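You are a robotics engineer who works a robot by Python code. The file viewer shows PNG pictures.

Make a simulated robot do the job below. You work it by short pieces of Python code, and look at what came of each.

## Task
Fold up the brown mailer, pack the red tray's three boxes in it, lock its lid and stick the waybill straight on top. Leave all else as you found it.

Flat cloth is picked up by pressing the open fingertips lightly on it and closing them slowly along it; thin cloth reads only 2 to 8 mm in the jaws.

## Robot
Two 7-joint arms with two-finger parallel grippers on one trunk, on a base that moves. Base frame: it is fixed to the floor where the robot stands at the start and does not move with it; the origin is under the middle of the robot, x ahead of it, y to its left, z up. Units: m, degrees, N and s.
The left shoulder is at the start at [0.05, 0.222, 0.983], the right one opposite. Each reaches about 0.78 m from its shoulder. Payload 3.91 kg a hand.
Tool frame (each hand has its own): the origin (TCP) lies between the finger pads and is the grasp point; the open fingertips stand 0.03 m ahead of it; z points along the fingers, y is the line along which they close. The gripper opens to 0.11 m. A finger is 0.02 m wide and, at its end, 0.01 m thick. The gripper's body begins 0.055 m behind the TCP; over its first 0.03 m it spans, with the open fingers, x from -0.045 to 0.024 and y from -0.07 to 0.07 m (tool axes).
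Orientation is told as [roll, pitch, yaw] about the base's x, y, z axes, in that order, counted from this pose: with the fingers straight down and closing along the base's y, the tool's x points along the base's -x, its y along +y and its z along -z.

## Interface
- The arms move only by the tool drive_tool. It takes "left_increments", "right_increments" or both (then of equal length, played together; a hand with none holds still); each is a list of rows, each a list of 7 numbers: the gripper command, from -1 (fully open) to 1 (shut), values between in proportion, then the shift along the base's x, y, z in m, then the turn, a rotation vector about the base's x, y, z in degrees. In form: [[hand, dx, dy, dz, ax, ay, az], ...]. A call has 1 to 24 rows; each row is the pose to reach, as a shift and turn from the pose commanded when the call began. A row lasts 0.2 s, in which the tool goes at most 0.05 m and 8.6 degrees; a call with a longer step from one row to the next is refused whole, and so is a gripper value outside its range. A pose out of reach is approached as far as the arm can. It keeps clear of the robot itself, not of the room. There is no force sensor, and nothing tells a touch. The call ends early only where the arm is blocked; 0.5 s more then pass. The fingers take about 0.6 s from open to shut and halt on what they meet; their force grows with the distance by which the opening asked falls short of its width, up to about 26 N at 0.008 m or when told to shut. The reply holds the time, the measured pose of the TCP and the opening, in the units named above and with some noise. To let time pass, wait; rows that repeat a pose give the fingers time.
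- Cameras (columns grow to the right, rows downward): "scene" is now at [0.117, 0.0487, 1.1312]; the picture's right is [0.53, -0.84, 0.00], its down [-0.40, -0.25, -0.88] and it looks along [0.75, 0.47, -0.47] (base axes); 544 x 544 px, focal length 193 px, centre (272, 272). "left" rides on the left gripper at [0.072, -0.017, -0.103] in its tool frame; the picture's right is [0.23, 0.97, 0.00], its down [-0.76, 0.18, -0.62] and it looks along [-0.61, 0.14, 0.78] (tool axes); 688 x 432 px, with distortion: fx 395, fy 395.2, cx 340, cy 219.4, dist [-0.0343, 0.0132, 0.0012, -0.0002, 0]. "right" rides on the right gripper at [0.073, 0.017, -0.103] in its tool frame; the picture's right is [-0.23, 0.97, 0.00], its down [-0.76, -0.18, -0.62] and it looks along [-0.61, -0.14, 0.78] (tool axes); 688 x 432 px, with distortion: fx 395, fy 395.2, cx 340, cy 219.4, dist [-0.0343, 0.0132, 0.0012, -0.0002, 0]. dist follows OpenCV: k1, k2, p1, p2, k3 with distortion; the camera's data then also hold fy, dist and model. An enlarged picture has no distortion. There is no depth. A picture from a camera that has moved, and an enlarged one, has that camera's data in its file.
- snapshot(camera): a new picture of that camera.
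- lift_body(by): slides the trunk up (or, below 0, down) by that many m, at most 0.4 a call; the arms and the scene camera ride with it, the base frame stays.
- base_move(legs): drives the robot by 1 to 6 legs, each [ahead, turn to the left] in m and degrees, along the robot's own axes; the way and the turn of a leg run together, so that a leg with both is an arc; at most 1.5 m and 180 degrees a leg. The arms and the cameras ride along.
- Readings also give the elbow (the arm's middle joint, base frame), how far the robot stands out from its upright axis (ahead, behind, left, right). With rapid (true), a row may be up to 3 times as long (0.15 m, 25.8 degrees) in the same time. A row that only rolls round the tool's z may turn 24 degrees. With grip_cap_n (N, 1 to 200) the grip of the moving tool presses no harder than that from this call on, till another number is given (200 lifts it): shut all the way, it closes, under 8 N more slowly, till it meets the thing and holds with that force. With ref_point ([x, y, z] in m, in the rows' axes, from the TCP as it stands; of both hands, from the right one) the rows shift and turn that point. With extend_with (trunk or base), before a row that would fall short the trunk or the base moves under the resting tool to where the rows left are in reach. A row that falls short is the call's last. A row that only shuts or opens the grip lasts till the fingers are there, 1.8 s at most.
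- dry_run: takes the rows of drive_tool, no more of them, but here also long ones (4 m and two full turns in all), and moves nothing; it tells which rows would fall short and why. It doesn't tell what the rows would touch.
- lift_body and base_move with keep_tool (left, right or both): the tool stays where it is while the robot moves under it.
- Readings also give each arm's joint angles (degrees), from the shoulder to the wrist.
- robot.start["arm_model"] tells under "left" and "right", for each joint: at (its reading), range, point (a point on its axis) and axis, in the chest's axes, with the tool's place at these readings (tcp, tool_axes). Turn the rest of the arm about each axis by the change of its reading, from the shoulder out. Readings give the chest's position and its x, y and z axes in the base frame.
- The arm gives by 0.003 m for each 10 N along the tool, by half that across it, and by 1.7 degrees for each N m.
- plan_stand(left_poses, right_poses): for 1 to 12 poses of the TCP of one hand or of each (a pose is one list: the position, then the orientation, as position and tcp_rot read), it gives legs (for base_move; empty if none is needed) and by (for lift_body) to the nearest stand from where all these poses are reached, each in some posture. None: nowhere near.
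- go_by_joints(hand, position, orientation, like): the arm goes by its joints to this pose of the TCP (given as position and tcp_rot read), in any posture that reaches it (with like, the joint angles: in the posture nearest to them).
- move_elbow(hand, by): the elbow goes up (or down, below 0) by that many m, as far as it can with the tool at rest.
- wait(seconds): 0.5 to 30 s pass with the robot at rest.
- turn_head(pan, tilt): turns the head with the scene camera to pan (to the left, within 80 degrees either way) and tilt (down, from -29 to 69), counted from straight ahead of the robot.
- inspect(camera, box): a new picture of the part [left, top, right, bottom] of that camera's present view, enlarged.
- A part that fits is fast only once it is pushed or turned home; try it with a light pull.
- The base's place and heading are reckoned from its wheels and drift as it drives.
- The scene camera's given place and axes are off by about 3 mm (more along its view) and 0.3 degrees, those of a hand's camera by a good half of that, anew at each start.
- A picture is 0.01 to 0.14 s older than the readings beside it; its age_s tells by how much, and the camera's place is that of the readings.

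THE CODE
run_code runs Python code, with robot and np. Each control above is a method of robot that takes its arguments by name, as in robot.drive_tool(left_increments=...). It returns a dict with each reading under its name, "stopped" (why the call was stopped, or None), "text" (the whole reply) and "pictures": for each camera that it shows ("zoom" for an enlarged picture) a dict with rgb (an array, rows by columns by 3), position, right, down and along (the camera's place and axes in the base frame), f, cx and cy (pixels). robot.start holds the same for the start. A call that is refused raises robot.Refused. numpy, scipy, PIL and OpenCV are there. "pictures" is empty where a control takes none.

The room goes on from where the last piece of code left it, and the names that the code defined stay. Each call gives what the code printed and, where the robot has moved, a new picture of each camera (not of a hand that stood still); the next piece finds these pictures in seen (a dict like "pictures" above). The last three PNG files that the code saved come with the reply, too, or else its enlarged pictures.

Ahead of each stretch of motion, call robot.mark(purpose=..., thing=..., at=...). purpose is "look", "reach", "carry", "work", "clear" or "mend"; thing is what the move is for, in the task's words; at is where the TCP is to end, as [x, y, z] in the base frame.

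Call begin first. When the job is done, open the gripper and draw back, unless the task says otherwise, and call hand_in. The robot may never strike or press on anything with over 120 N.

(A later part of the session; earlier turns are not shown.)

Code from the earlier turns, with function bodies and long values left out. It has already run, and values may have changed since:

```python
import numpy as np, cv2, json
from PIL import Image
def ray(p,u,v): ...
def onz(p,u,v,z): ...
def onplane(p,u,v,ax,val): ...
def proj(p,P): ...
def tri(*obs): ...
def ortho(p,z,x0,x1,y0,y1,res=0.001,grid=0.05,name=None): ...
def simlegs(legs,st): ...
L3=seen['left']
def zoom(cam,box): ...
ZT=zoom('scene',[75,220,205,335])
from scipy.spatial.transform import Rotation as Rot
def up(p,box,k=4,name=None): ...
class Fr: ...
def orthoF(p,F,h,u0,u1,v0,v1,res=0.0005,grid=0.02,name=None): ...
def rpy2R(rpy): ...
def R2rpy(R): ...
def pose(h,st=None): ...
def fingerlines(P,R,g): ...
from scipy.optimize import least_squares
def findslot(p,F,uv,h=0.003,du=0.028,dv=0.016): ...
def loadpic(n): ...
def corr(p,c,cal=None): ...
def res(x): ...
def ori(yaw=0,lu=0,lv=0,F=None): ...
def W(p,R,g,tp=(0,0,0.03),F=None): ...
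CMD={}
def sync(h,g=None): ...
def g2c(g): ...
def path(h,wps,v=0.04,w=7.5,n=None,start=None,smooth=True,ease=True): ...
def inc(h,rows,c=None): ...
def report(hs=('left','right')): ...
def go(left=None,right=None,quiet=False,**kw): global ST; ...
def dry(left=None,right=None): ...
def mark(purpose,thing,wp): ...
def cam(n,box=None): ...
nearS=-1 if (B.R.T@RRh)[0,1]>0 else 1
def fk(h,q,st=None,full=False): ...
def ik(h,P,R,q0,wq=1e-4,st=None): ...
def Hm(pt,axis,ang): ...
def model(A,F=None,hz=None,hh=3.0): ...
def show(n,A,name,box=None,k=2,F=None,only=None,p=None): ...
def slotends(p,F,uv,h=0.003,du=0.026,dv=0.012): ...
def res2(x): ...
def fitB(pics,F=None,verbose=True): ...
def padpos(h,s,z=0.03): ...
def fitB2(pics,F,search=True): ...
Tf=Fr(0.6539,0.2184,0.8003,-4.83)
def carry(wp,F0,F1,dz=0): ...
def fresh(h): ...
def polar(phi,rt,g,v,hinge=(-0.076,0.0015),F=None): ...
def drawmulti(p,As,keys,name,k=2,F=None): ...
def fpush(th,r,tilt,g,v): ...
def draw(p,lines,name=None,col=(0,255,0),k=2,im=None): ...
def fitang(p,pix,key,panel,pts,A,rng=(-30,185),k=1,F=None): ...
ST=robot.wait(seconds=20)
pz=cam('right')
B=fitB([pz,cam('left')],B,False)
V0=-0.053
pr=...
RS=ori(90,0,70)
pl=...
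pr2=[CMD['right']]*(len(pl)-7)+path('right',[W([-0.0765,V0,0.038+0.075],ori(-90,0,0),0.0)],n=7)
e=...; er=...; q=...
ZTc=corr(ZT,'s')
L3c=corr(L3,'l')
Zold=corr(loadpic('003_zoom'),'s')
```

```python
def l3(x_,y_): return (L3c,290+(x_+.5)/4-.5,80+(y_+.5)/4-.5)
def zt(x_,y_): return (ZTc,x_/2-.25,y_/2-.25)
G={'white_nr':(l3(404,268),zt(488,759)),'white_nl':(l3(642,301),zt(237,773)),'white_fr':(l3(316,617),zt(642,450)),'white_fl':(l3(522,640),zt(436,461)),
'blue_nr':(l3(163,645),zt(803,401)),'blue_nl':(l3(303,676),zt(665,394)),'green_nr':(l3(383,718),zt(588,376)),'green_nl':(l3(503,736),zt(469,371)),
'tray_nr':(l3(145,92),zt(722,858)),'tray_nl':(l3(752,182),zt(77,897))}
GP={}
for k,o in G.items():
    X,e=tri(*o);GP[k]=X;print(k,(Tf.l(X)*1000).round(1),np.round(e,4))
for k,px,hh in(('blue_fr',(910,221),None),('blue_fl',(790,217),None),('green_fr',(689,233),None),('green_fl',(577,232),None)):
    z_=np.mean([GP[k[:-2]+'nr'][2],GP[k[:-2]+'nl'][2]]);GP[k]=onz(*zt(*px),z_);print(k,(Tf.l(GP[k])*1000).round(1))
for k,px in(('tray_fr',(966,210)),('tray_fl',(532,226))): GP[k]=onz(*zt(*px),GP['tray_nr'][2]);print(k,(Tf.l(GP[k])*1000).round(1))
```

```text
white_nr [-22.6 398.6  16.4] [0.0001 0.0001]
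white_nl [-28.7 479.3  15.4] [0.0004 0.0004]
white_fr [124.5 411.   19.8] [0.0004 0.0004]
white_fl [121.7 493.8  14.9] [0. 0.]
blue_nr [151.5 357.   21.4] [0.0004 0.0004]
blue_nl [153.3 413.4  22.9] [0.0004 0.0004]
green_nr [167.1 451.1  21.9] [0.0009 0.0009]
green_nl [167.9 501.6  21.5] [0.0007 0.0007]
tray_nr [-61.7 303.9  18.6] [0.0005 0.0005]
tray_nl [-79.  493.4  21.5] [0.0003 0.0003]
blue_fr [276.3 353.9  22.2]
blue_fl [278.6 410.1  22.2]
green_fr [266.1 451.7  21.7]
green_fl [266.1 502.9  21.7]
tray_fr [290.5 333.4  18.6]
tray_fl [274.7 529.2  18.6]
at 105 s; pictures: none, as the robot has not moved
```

```python
pl=path('left',[W([0.047,0.160,0.03],ori(5,0,5),0.10),W([0.10,0.215,0.065],ori(45,0,35),0.03),W([0.152,0.232,0.05],RS,0.0)],v=0.03)
up_=path('right',[W([-0.0765,V0,0.038+0.075],ori(-90,0,0),0.0)],n=6)
pr2=[CMD['right']]*(len(pl)-2)+up_
print(len(pl))
mark('reach','back wall of the brown mailer',pl[-1])
go(pl,pr2)
pS=cam('scene',[130,170,410,450]);Image.fromarray(cv2.resize(pS['rgb'],None,fx=2,fy=2,interpolation=cv2.INTER_CUBIC)).save('o1.png')
```

```text
16
left tip(box mm) [150.8 232.9  49.3] err(box mm) [-1.3  1.  -0.8] rot err [-0.2 -0.   0.3] gap 0.0001 q [61.1, 30.2, -66.7, 24.5, -39.0, 90.9, -110.8]
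right tip(box mm) [-76.2 -52.3 114.1] err(box mm) [0.2 0.6 1.1] rot err [ 0.2 -0.1  0.1] gap 0.0023 q [103.1, 31.0, -105.8, 124.9, -85.9, 76.1, 2.5]
at 109 s; pictures: scene, right, left, o1.png
```

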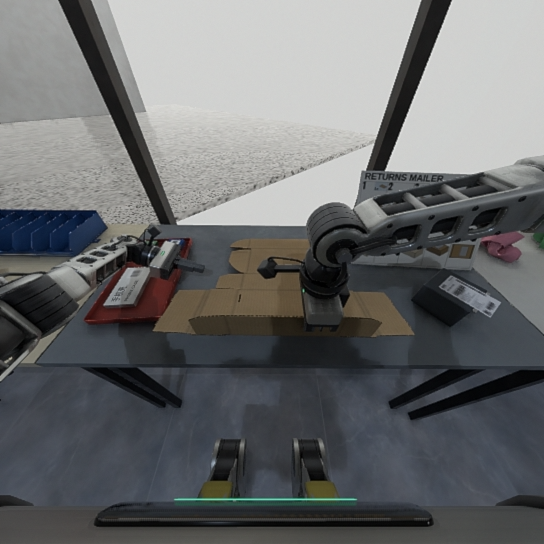

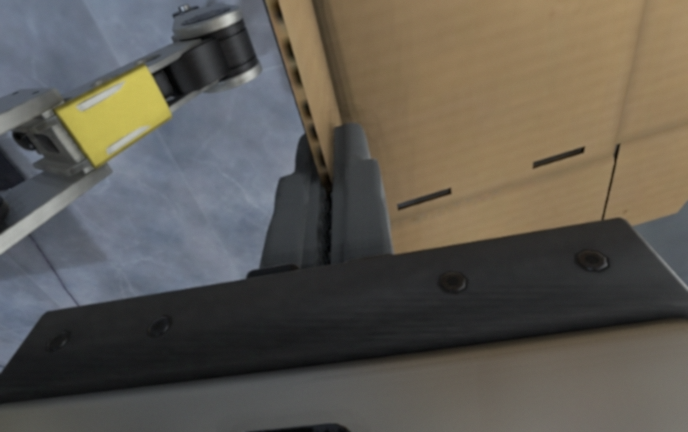

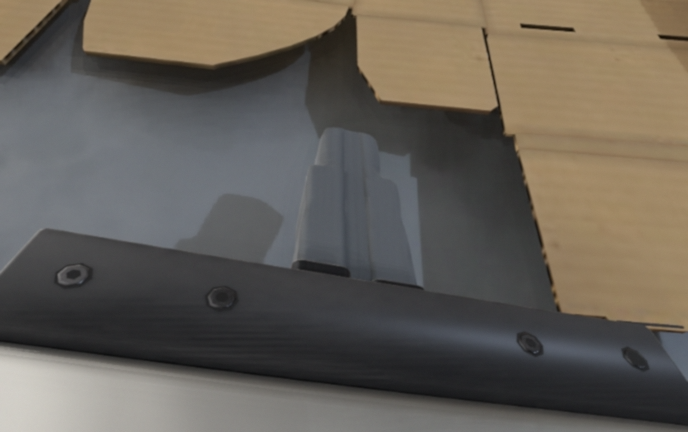

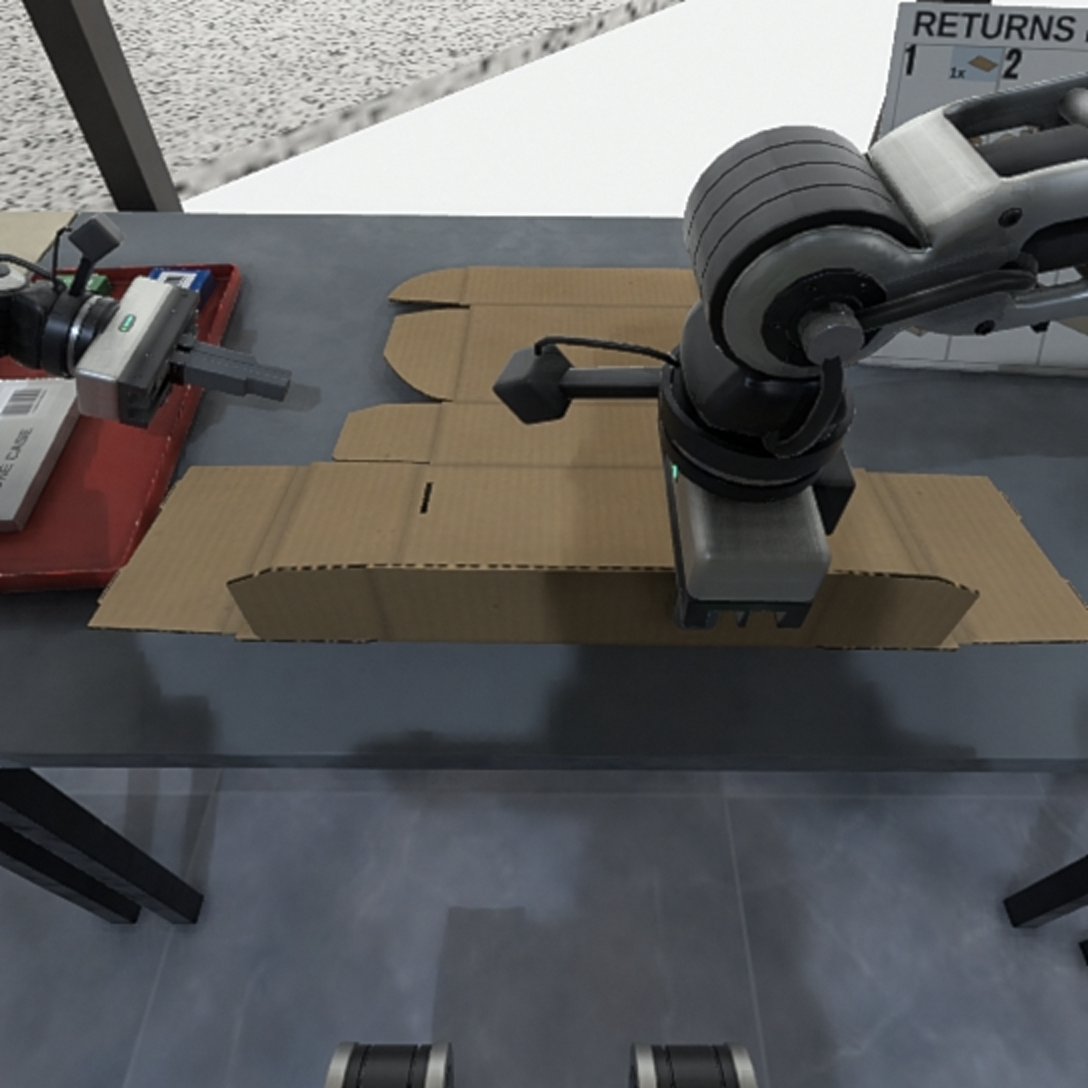

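```python
pL=cam('left');pZ=cam('scene',[140,225,260,345])
Image.fromarray(cv2.resize(pZ['rgb'],None,fx=2,fy=2,interpolation=cv2.INTER_CUBIC)).save('o1.png')
Image.fromarray(cv2.resize(pL['rgb'],None,fx=2,fy=2,interpolation=cv2.INTER_CUBIC)).save('o2.png')
```

```text
at 109 s; pictures: o1.png, o2.png
```

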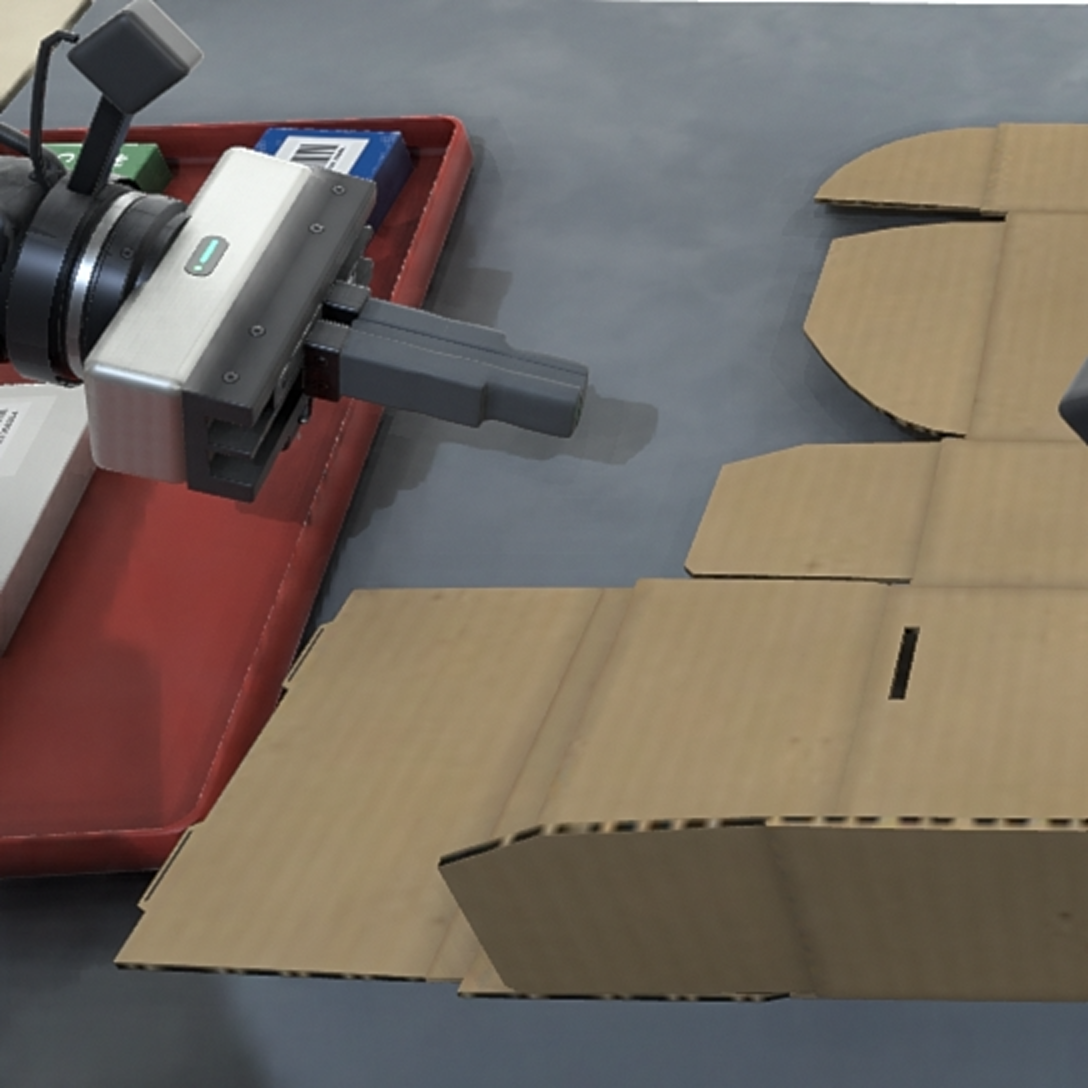

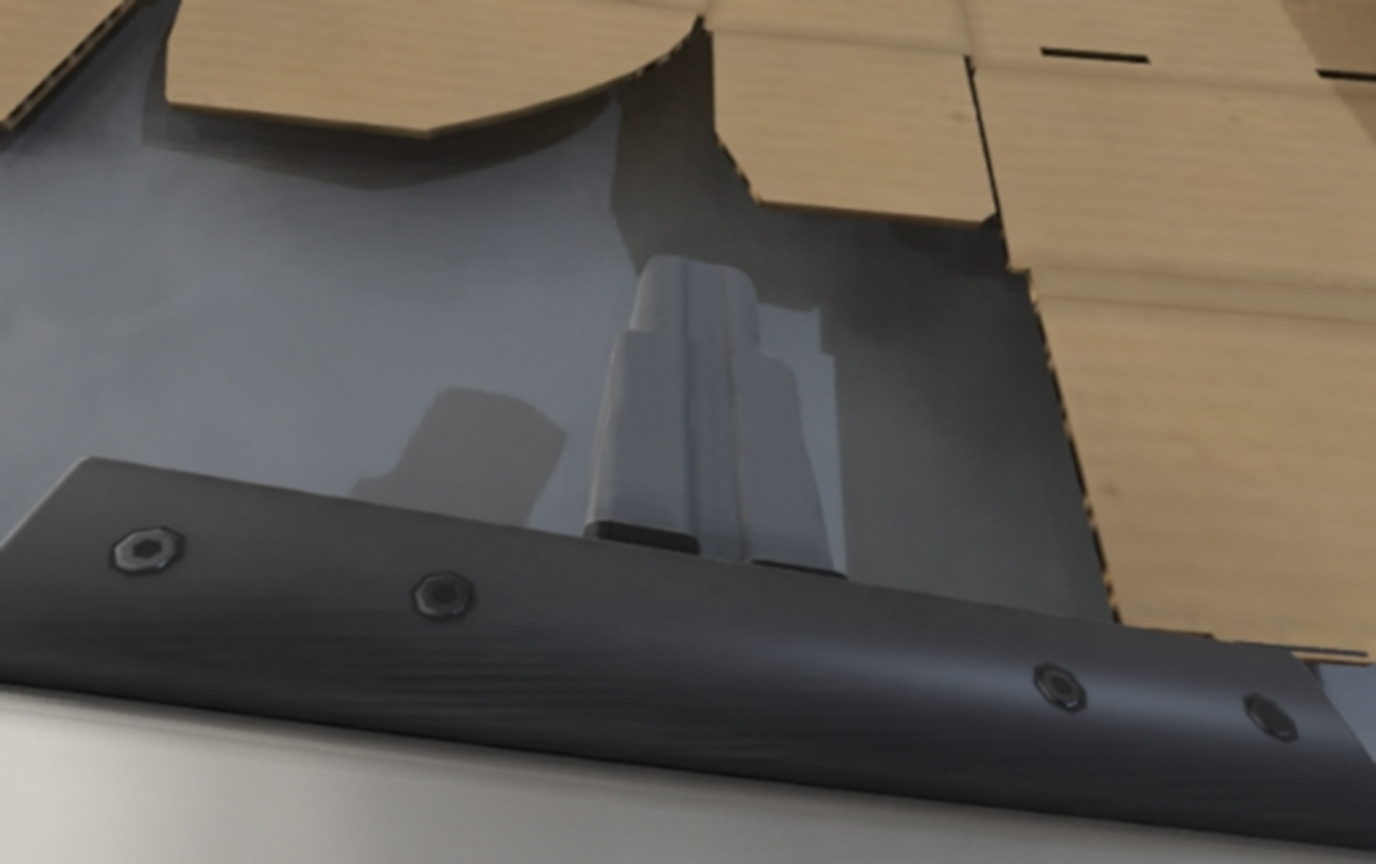

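```python
def T2(pa,pb,pts,k=2,F=None):
    out={}
    for n,(a,b) in pts.items():
        X,e=tri((pa,(a[0]+.5)/k-.5,(a[1]+.5)/k-.5),(pb,(b[0]+.5)/k-.5,(b[1]+.5)/k-.5));out[n]=(F or B).l(X);print(n,(out[n]*1000).round(1),round(e[0]*1000,1))
    return out
_=T2(pZ,pL,{'locktip':((815,198),(2,124)),'dust_far':((833,239),(166,98)),'dust_near':((804,329),(427,131)),'notch':((964,435),(702,14)),'ear_ch':((724,465),(761,201)),'ear_ch2':((805,445),(716,128)),'ear_low':((686,570),(980,221)),'cut':((910,580),(966,56)),'slot_b':((912,627),(1042,50)),'slot_f':((897,699),(1147,59)),'outer_b':((638,580),(1010,267)),'inner_b':((353,590),(1118,625))})
for n,px in(('front_out',(459,993)),('front_in',(114,962))):
    print(n,B.l(onplane(pZ,px[0]/2,px[1]/2,2,0.8003+0.078))*1000)
```

```text
locktip [313.4 183.9  10.4] 0.4
dust_far [279.8 170.2  16.2] 0.1
dust_near [216.3 170.1  23.9] 0.3
notch [153.2 102.6  32.1] 0.4
ear_ch [134.1 181.6  35.5] 0.4
ear_ch2 [146.1 156.3  33.7] 0.1
ear_low [ 81.3 181.   43.8] 0.1
cut [ 76.8 110.5  44.7] 0.6
slot_b [ 54.7 106.3  49.9] 0.2
slot_f [ 24.3 106.1  55.5] 0.1
outer_b [ 76.1 195.   44.4] 0.2
inner_b [ 69.5 280.5  46.1] 0.2
front_out [-78.3141 192.9839  78.    ]
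front_in [-71.687  277.3172  78.    ]
at 109 s; pictures: none, as the robot has not moved
```

```python
pr=path('right',[W([-0.0765,V0,0.038+0.135],ori(-90,0,0),0.0)],n=4)
pl=[CMD['left']]*2+path('left',[W([0.150,0.185,0.038],RS,0.0),W([0.148,0.13,0.030],RS,0.0),W([0.148,0.088,0.029],RS,0.0)],v=0.025)
_=dry(pl,pr)
mark('reach','underside of the back wall',pl[-1])
go(pl,pr)
pS=cam('scene',[130,170,410,450]);Image.fromarray(cv2.resize(pS['rgb'],None,fx=2,fy=2,interpolation=cv2.INTER_CUBIC)).save('o1.png')
```

```text
every row is in reach
left tip(box mm) [149.4  90.9  30.3] err(box mm) [1.5 3.  1.1] rot err [-0.3  0.3 -0.3] gap 0.0001 q [57.4, 25.7, -71.0, 44.4, -38.1, 69.0, -102.2]
right tip(box mm) [-78.1 -53.7 174.4] err(box mm) [-1.2  0.   1.4] rot err [-1.3  0.7 -0.5] gap 0.0025 q [110.6, 31.2, -100.4, 123.4, -74.2, 82.3, 0.5]
at 111 s; pictures: scene, right, left, o1.png
```

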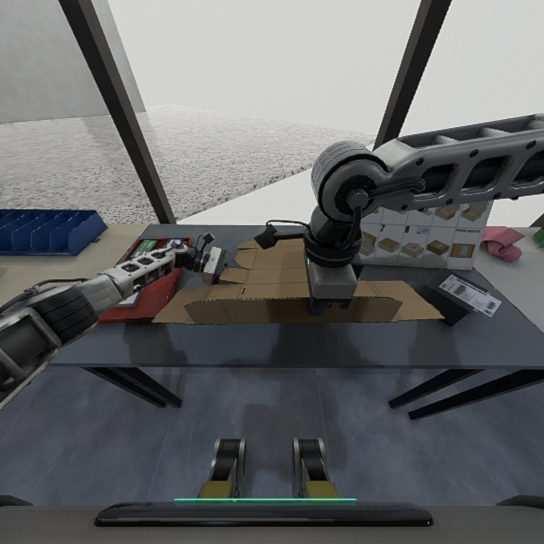

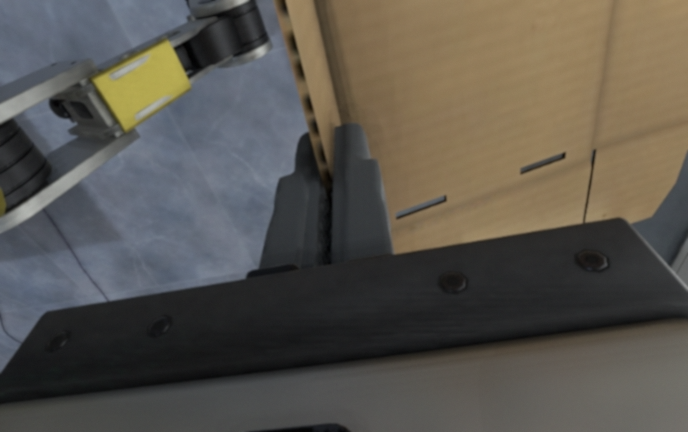

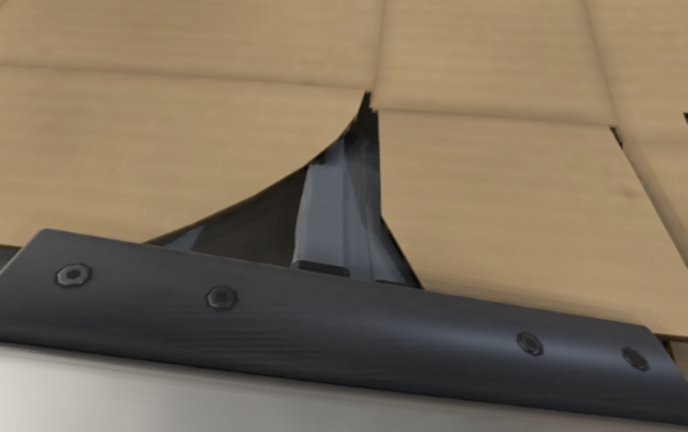

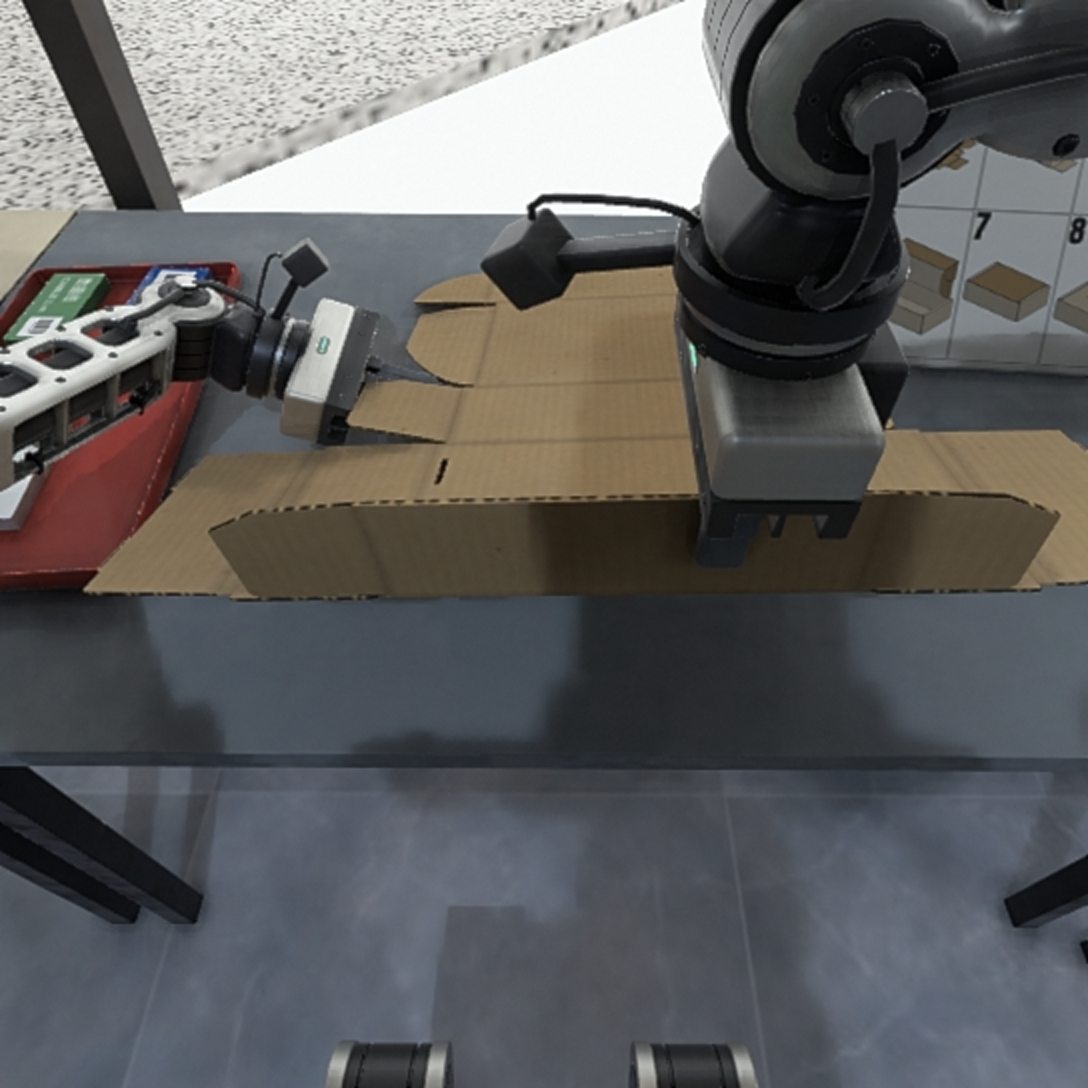

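```python
pl=path('left',[W([0.146,0.102,0.030],RS,0.0)],n=2)
pr=[CMD['right']]+path('right',[W([-0.0765,V0,0.038+0.06],ori(-90,0,0),0.0),W([-0.0765,V0,0.0405],ori(-90,0,0),0.0)],v=[0.02,0.012])
mark('work','set the mailer front down, back wall on the left fingers',pr[-1])
go(pl,pr)
pS=cam('scene',[130,170,410,450]);Image.fromarray(cv2.resize(pS['rgb'],None,fx=2,fy=2,interpolation=cv2.INTER_CUBIC)).save('o1.png')
```

```text
left tip(box mm) [146.  101.   31.7] err(box mm) [-0.2 -0.9  1.6] rot err [-0.2 -0.1  0.3] gap 0.0001 q [56.8, 28.1, -70.6, 46.9, -38.1, 68.5, -102.0]
right tip(box mm) [-74.4 -52.5  41.6] err(box mm) [2.1 0.1 1.1] rot err [ 0.7 -0.1 -0.4] gap 0.0025 q [95.7, 28.9, -113.1, 122.3, -97.0, 69.5, 4.7]
at 114 s; pictures: scene, right, left, o1.png
```

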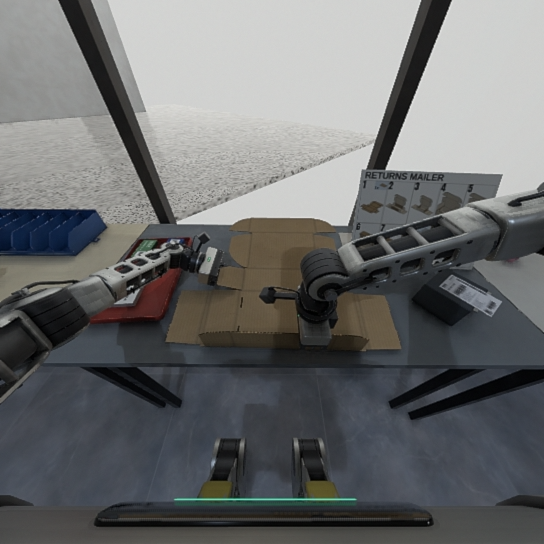

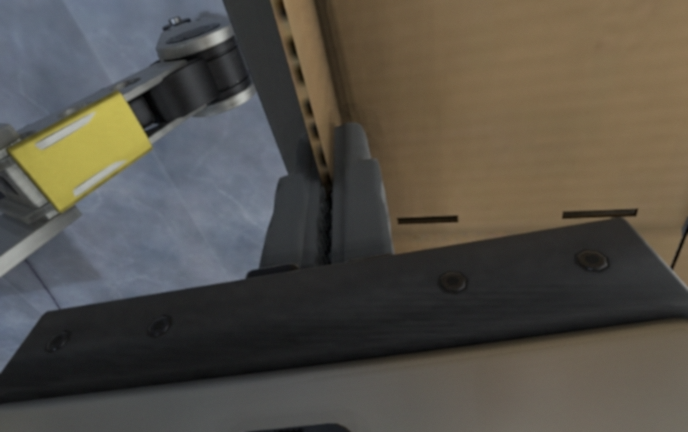

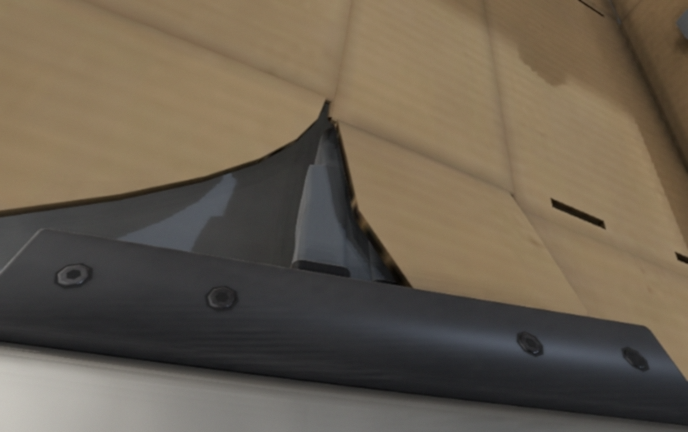

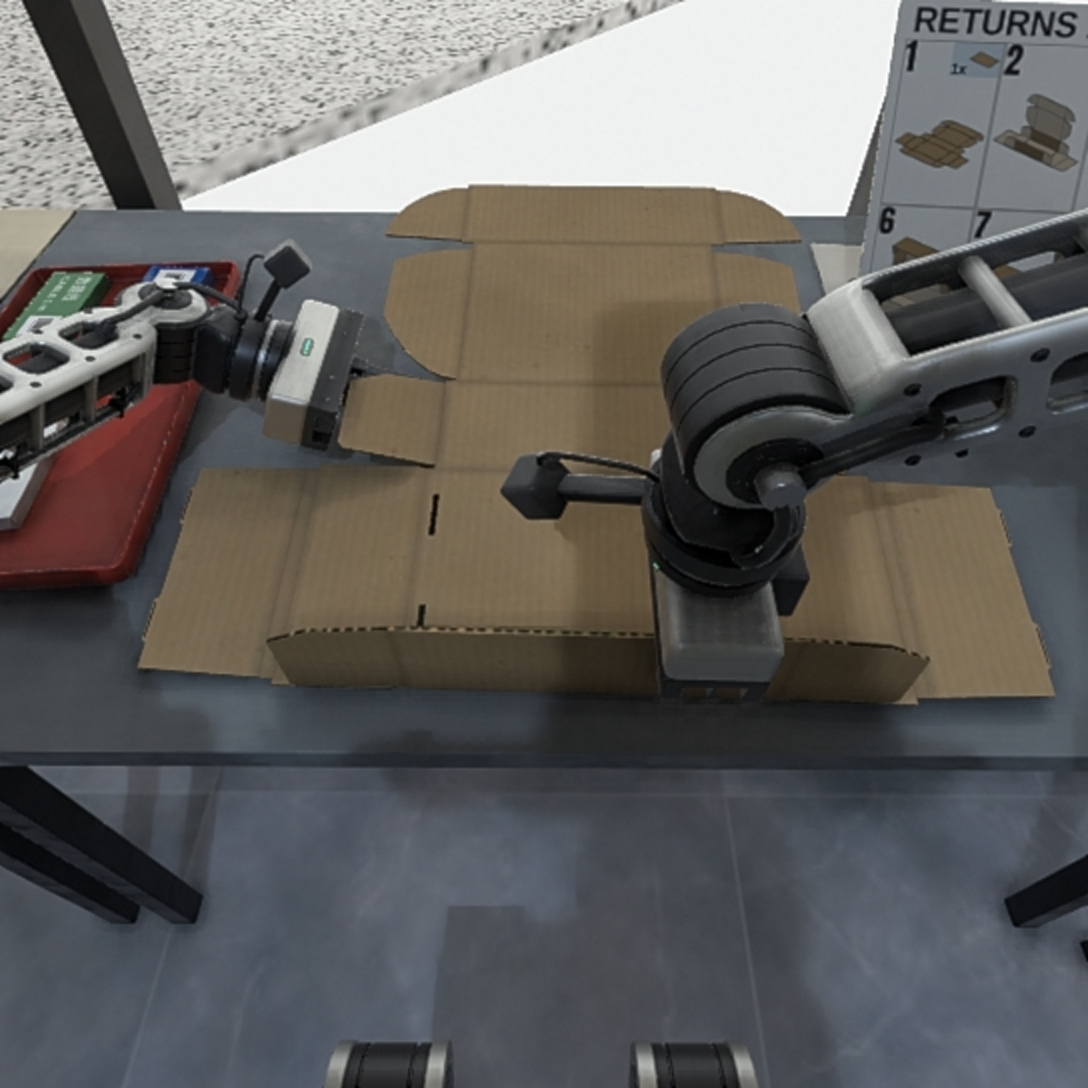

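```python
pL=cam('left')
_=T2(pS,pL,{'notch':((457,379),(656,200)),'earcrease':((446,381),(674,244)),'slot_b':((436,494),(1106,402)),'slot_f':((432,534),(1208,450)),'cut':((434,465),(1024,388))})
_=show('left',{},'o1.png',only=[],p=pL)
```

```text
notch [157.4  97.5  49.3] 0.4
earcrease [153.8 106.3  49.5] 1.1
slot_b [ 58.5 104.   29.5] 0.1
slot_f [ 28.6 104.5  22.5] 0.5
cut [ 81.1 108.3  34.2] 0.6
at 114 s; pictures: o1.png
```

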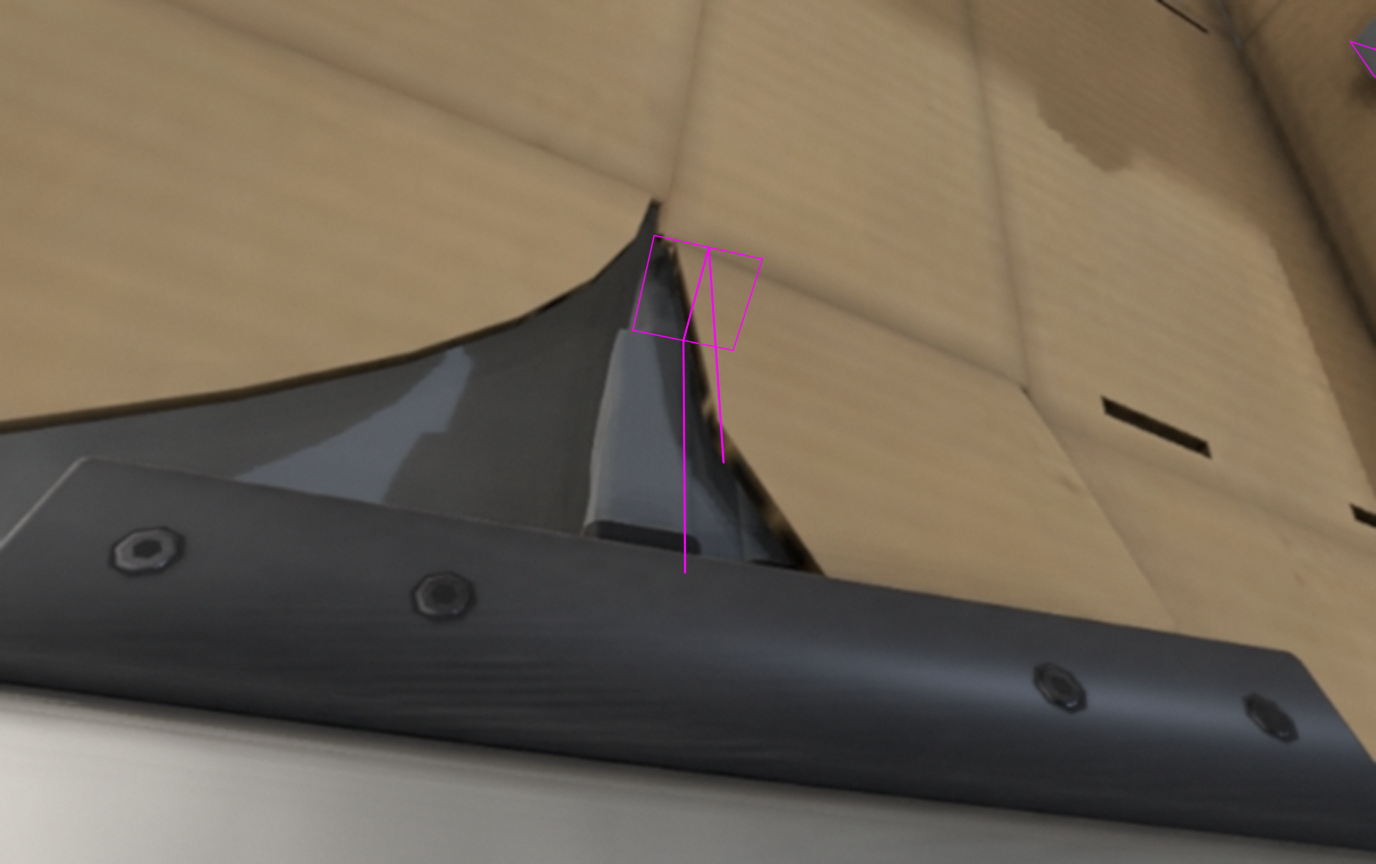

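```python
RA=ori(0,-32,0)
pr=[W([-0.080,V0,0.045],ori(-90,0,0),0.035)]
pr+=path('right',[W([-0.080,V0,0.095],ori(-85,-2,0),0.05),W([-0.05,-0.048,0.10],ori(-45,-16,0),0.09),W([-0.028,-0.042,0.060],ori(-8,-30,0),0.11),W([-0.012,-0.04,0.022],RA,0.11),W([-0.008,-0.04,0.001],RA,0.11)],v=[0.025,0.03,0.03,0.02,0.008],start=pr[-1])
_=dry(None,pr)
mark('reach','mailer floor (to hold it down)',pr[-1])
go(right=pr)
pS=cam('scene',[130,170,410,450]);Image.fromarray(cv2.resize(pS['rgb'],None,fx=2,fy=2,interpolation=cv2.INTER_CUBIC)).save('o1.png')
```

```text
every row is in reach
left tip(box mm) [145.7 100.7  31.6] err(box mm) [-0.5 -1.4  1.6] rot err [ 0.1 -0.2  0.2] gap 0.0001 q [56.9, 27.7, -70.7, 46.2, -38.2, 68.8, -102.2]
right tip(box mm) [ -6.9 -36.8   9.6] err(box mm) [0.8 2.4 8.5] rot err [ 1.5 -0.6  0.5] gap 0.1088 q [98.4, 14.7, -132.0, 124.4, -140.4, 68.9, -50.5]
at 118 s; pictures: scene, right, o1.png
```

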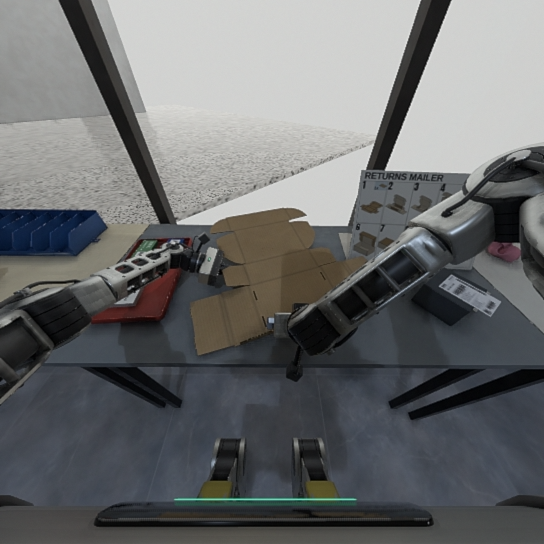

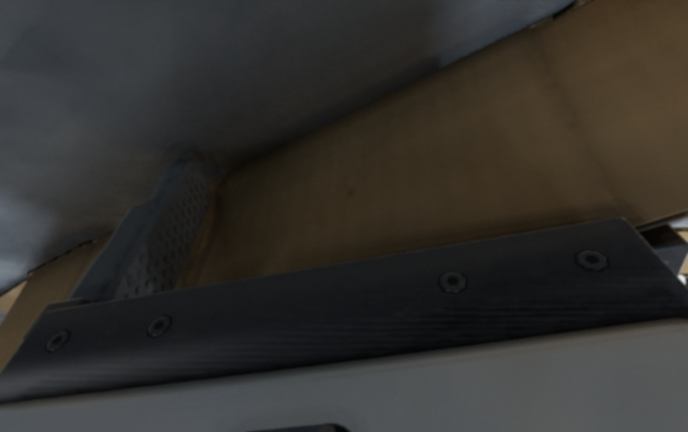

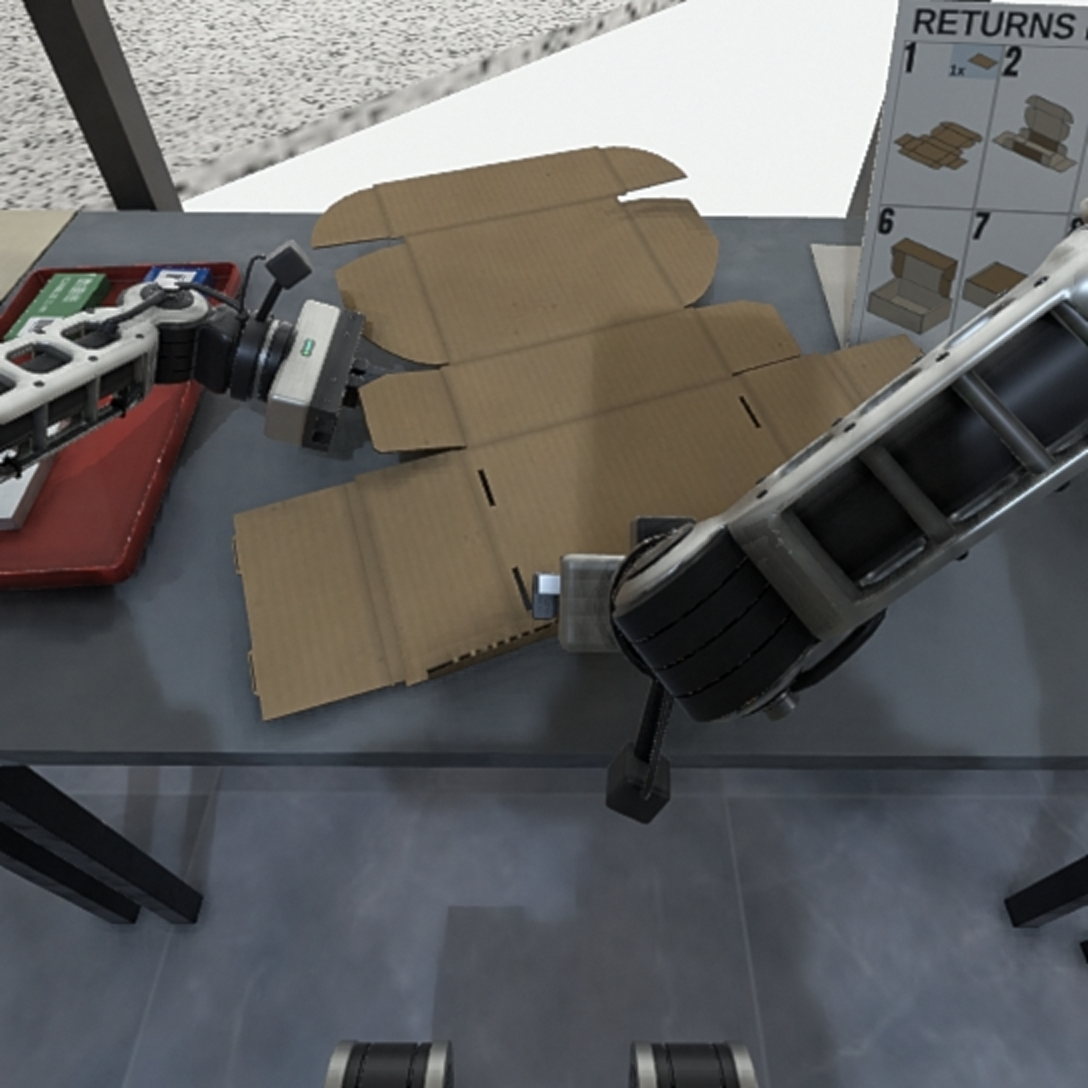

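```python
pL=cam('left');pZ=cam('scene',[180,200,390,410])
Image.fromarray(cv2.resize(pZ['rgb'],None,fx=2,fy=2,interpolation=cv2.INTER_CUBIC)).save('o1.png')
Image.fromarray(cv2.resize(pL['rgb'],None,fx=2,fy=2,interpolation=cv2.INTER_CUBIC)).save('o2.png')
Image.fromarray(cam('scene',[320,230,400,310])['rgb']).save('o3.png')
```

```text
at 118 s; pictures: o1.png, o2.png, o3.png
```

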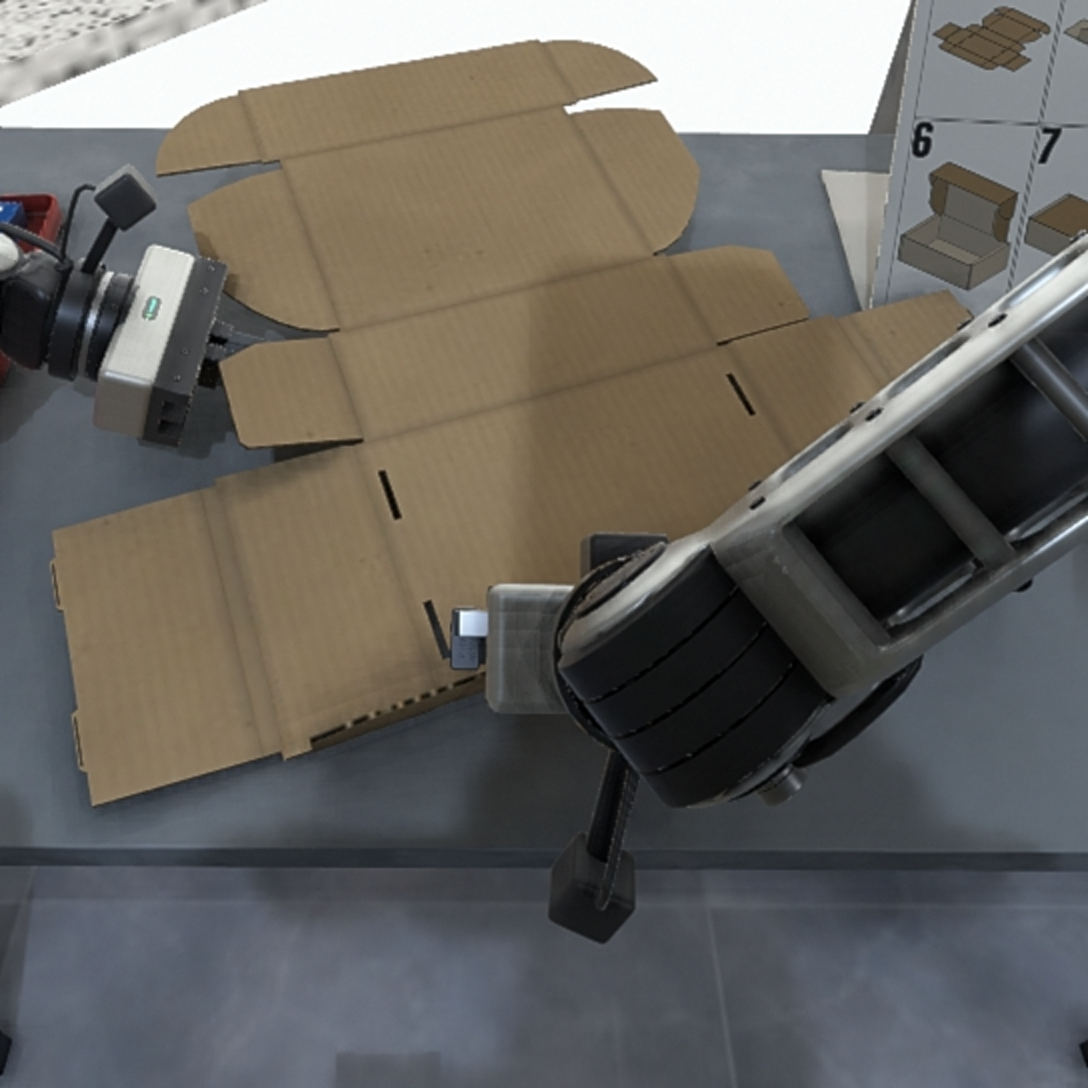

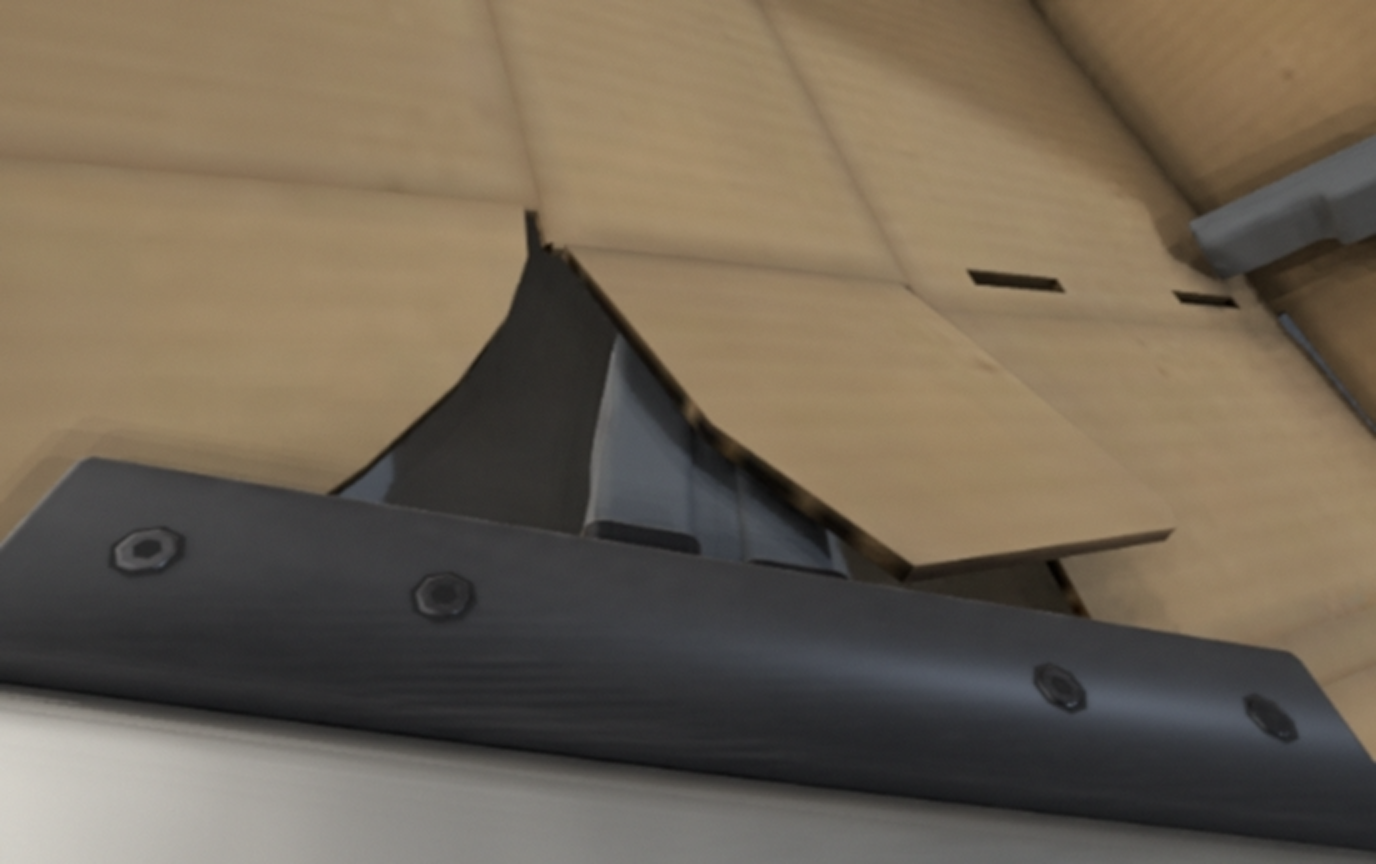

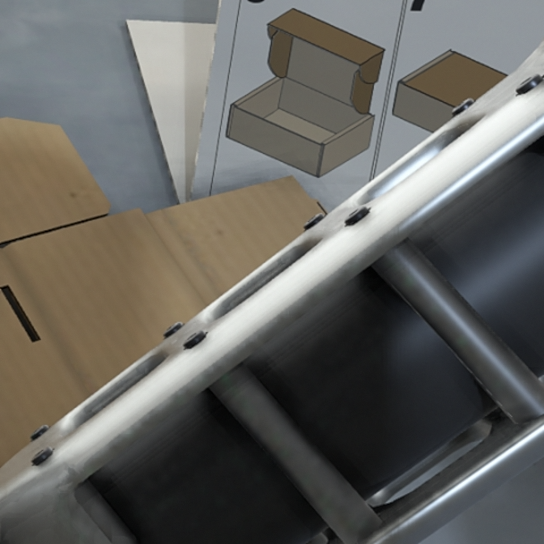

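```python
class Fr3:
    def __init__(s,o,R): s.o=np.array(o,float);s.R=np.array(R);s.yaw=np.degrees(np.arctan2(R[1,0],R[0,0]))
    def w(s,P): return np.array(P,float)@s.R.T+s.o
    def l(s,P): return (np.array(P,float)-s.o)@s.R
def fit6(obs,F,k=2):
    def mk(y): return Fr3(F.o+y[:3],F.R@Rot.from_euler('ZYX',y[3:]).as_matrix())
    def f(y):
        G=mk(y);out=[]
        for p,Q,px in obs:
            X=G.w(np.array(Q)/1000);d=np.linalg.norm(X-p['position'])
            out+=list((proj(p,X)[0]-((np.array(px)+.5)/k-.5))/p['f']*d*1000)
        return np.array(out)
    s=least_squares(f,np.zeros(6));print(s.fun.round(1));G=mk(s.x);print('origin',(F.l(G.o)*1000).round(1),'ypr',np.degrees(s.x[3:]).round(1));return G
G=fit6([(pZ,(56,111.2,3),(382,471)),(pZ,(24.7,111.2,3),(397,518)),(pZ,(-24.7,111.2,3),(428,601)),(pZ,(56,-111.2,3),(731,375)),(pZ,(24.7,-111.2,3),(751,413)),(pZ,(-77.5,199,3),(286,758)),(pZ,(77.5,199,3),(217,479)),
 (pL,(56,111.2,3),(970,278)),(pL,(24.7,111.2,3),(1059,285)),(pL,(-24.7,111.2,3),(1176,297)),(pL,(-56,111.2,3),(1236,303))],B)
for n,Q in(('FL',(-76,122,0)),('FR',(-76,-122,0)),('BL',(76,122,0)),('BR',(76,-122,0)),('RinB',(71,-285,0)),('RinF',(-71,-285,0))): print(n,(B.l(G.w(np.array(Q)/1000))*1000).round(1),(Tf.l(G.w(np.array(Q)/1000))*1000).round(1))
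for h in('left','right'):
    P,R=pose(h)
    for s in(1,-1): print(h,(G.l(P+R@[0,s*ST[h+'_finger_gap']/2,.03])*1000).round(1))
_=show('scene',{'front':80,'back':3,'beL':20},'o1.png',F=G,p=pZ)
```

```text
[-0.  -0.5  0.9  0.2 -0.4 -0.3 -1.5 -1.   1.2  1.1 -0.2 -0.2  0.2  0.5 -0.1 -0.3  0.3  0.2 -0.1  0.1  0.1  0.1]
origin [ 73.2 -49.5  13.7] ypr [ 21.  -11.5  -0.3]
FL [-40.   37.7  -2. ] [-107.   29.   -2.]
FR [  47.3 -190.1   -0.8] [ -21.2 -199.4   -0.8]
BL [99.1 91.1 28.3] [32.4 81.6 28.3]
BR [ 186.3 -136.7   29.5] [ 118.2 -146.8   29.5]
RinB [ 240.1 -290.7   29.2] [ 171.  -301.1   29.2]
RinF [ 110.2 -340.6    0.9] [  40.8 -350.2    0.9]
left [122.6 114.2  -6.2]
left [122.7 114.2  -6.2]
right [-50.7  91.5   8. ]
right [-88.6 -10.4  12.3]
at 118 s; pictures: o1.png
```

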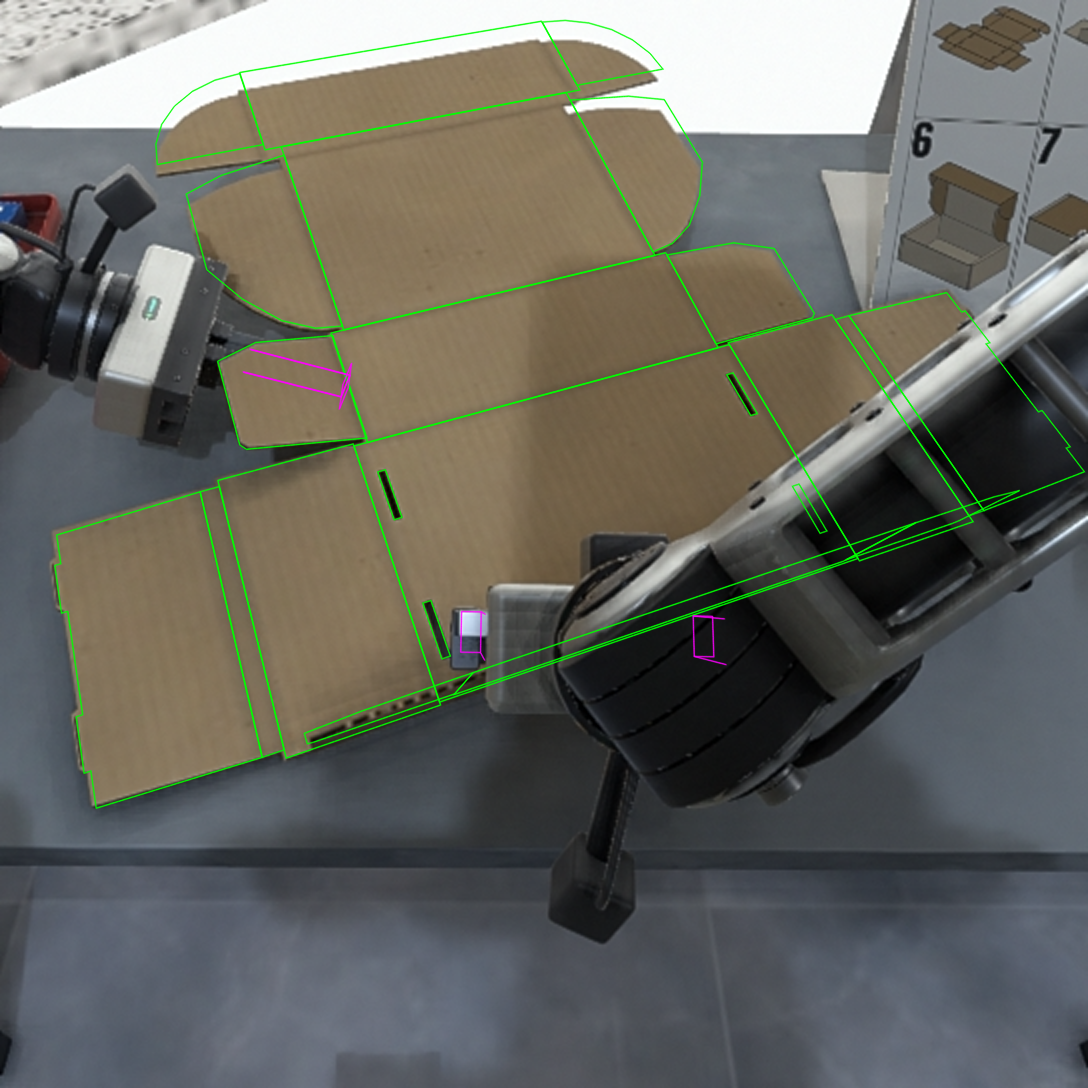

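```python
Bold=B
cc=G.w([-0.076,0,0.0015]);yw=G.yaw
Gf=Fr(cc[0]+0.076*np.cos(np.radians(yw)),cc[1]+0.076*np.sin(np.radians(yw)),0.8003,yw)
P,R=pose('right');print(Gf.l(P+R@[0,0,.03]),Gf.yaw)
def polarF(phi,rt,g,v,F,yaw=-90):
    t=np.radians(phi);return W([-0.076-rt*np.cos(t),v,0.0015+rt*np.sin(t)],ori(yaw,phi-90,0,F),g,F=F)
c=CMD['right']
w1=(c[0]+[0,0,0.014],c[1],0.11)
pr=[w1]+path('right',[polarF(66,0.028,0.10,0.025,Gf,yaw=-50),polarF(70,0.032,0.07,-0.005,Gf,yaw=-80),polarF(72,0.036,0.04,-0.03,Gf),polarF(72,0.037,0.0,-0.03,Gf)],v=0.015,start=w1)
pr+=[pr[-1]]*2
for w_ in pr: print([(Gf.l(w_[0]+w_[1]@[0,s*w_[2]/2,.03])*1000).round(0) for s in(1,-1)])
_=dry(None,pr)
```

```text
[-0.0715  0.0406  0.0096] 15.822539240571775
[array([-54.,  89.,  15.]), array([-93., -13.,  15.])]
[array([-54.,  85.,  22.]), array([-101.,  -12.,   14.])]
[array([-54.,  79.,  29.]), array([-108.,  -11.,   13.])]
[array([-53.,  72.,  35.]), array([-114.,   -9.,   12.])]
[array([-53.,  64.,  40.]), array([-119.,   -8.,   12.])]
[array([-52.,  54.,  43.]), array([-123.,   -7.,   12.])]
[array([-53.,  42.,  44.]), array([-124.,   -6.,   14.])]
[array([-53.,  29.,  44.]), array([-124.,   -6.,   15.])]
[array([-53.,  15.,  43.]), array([-122.,   -7.,   17.])]
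[array([-55.,   1.,  43.]), array([-119.,  -11.,   20.])]
[array([-62., -19.,  43.]), array([-112.,  -24.,   25.])]
[array([-71., -30.,  41.]), array([-103.,  -30.,   31.])]
[array([-87., -30.,  37.]), array([-87., -30.,  37.])]
[array([-87., -30.,  37.]), array([-87., -30.,  37.])]
[array([-87., -30.,  37.]), array([-87., -30.,  37.])]
every row is in reach
at 118 s; pictures: scene
```

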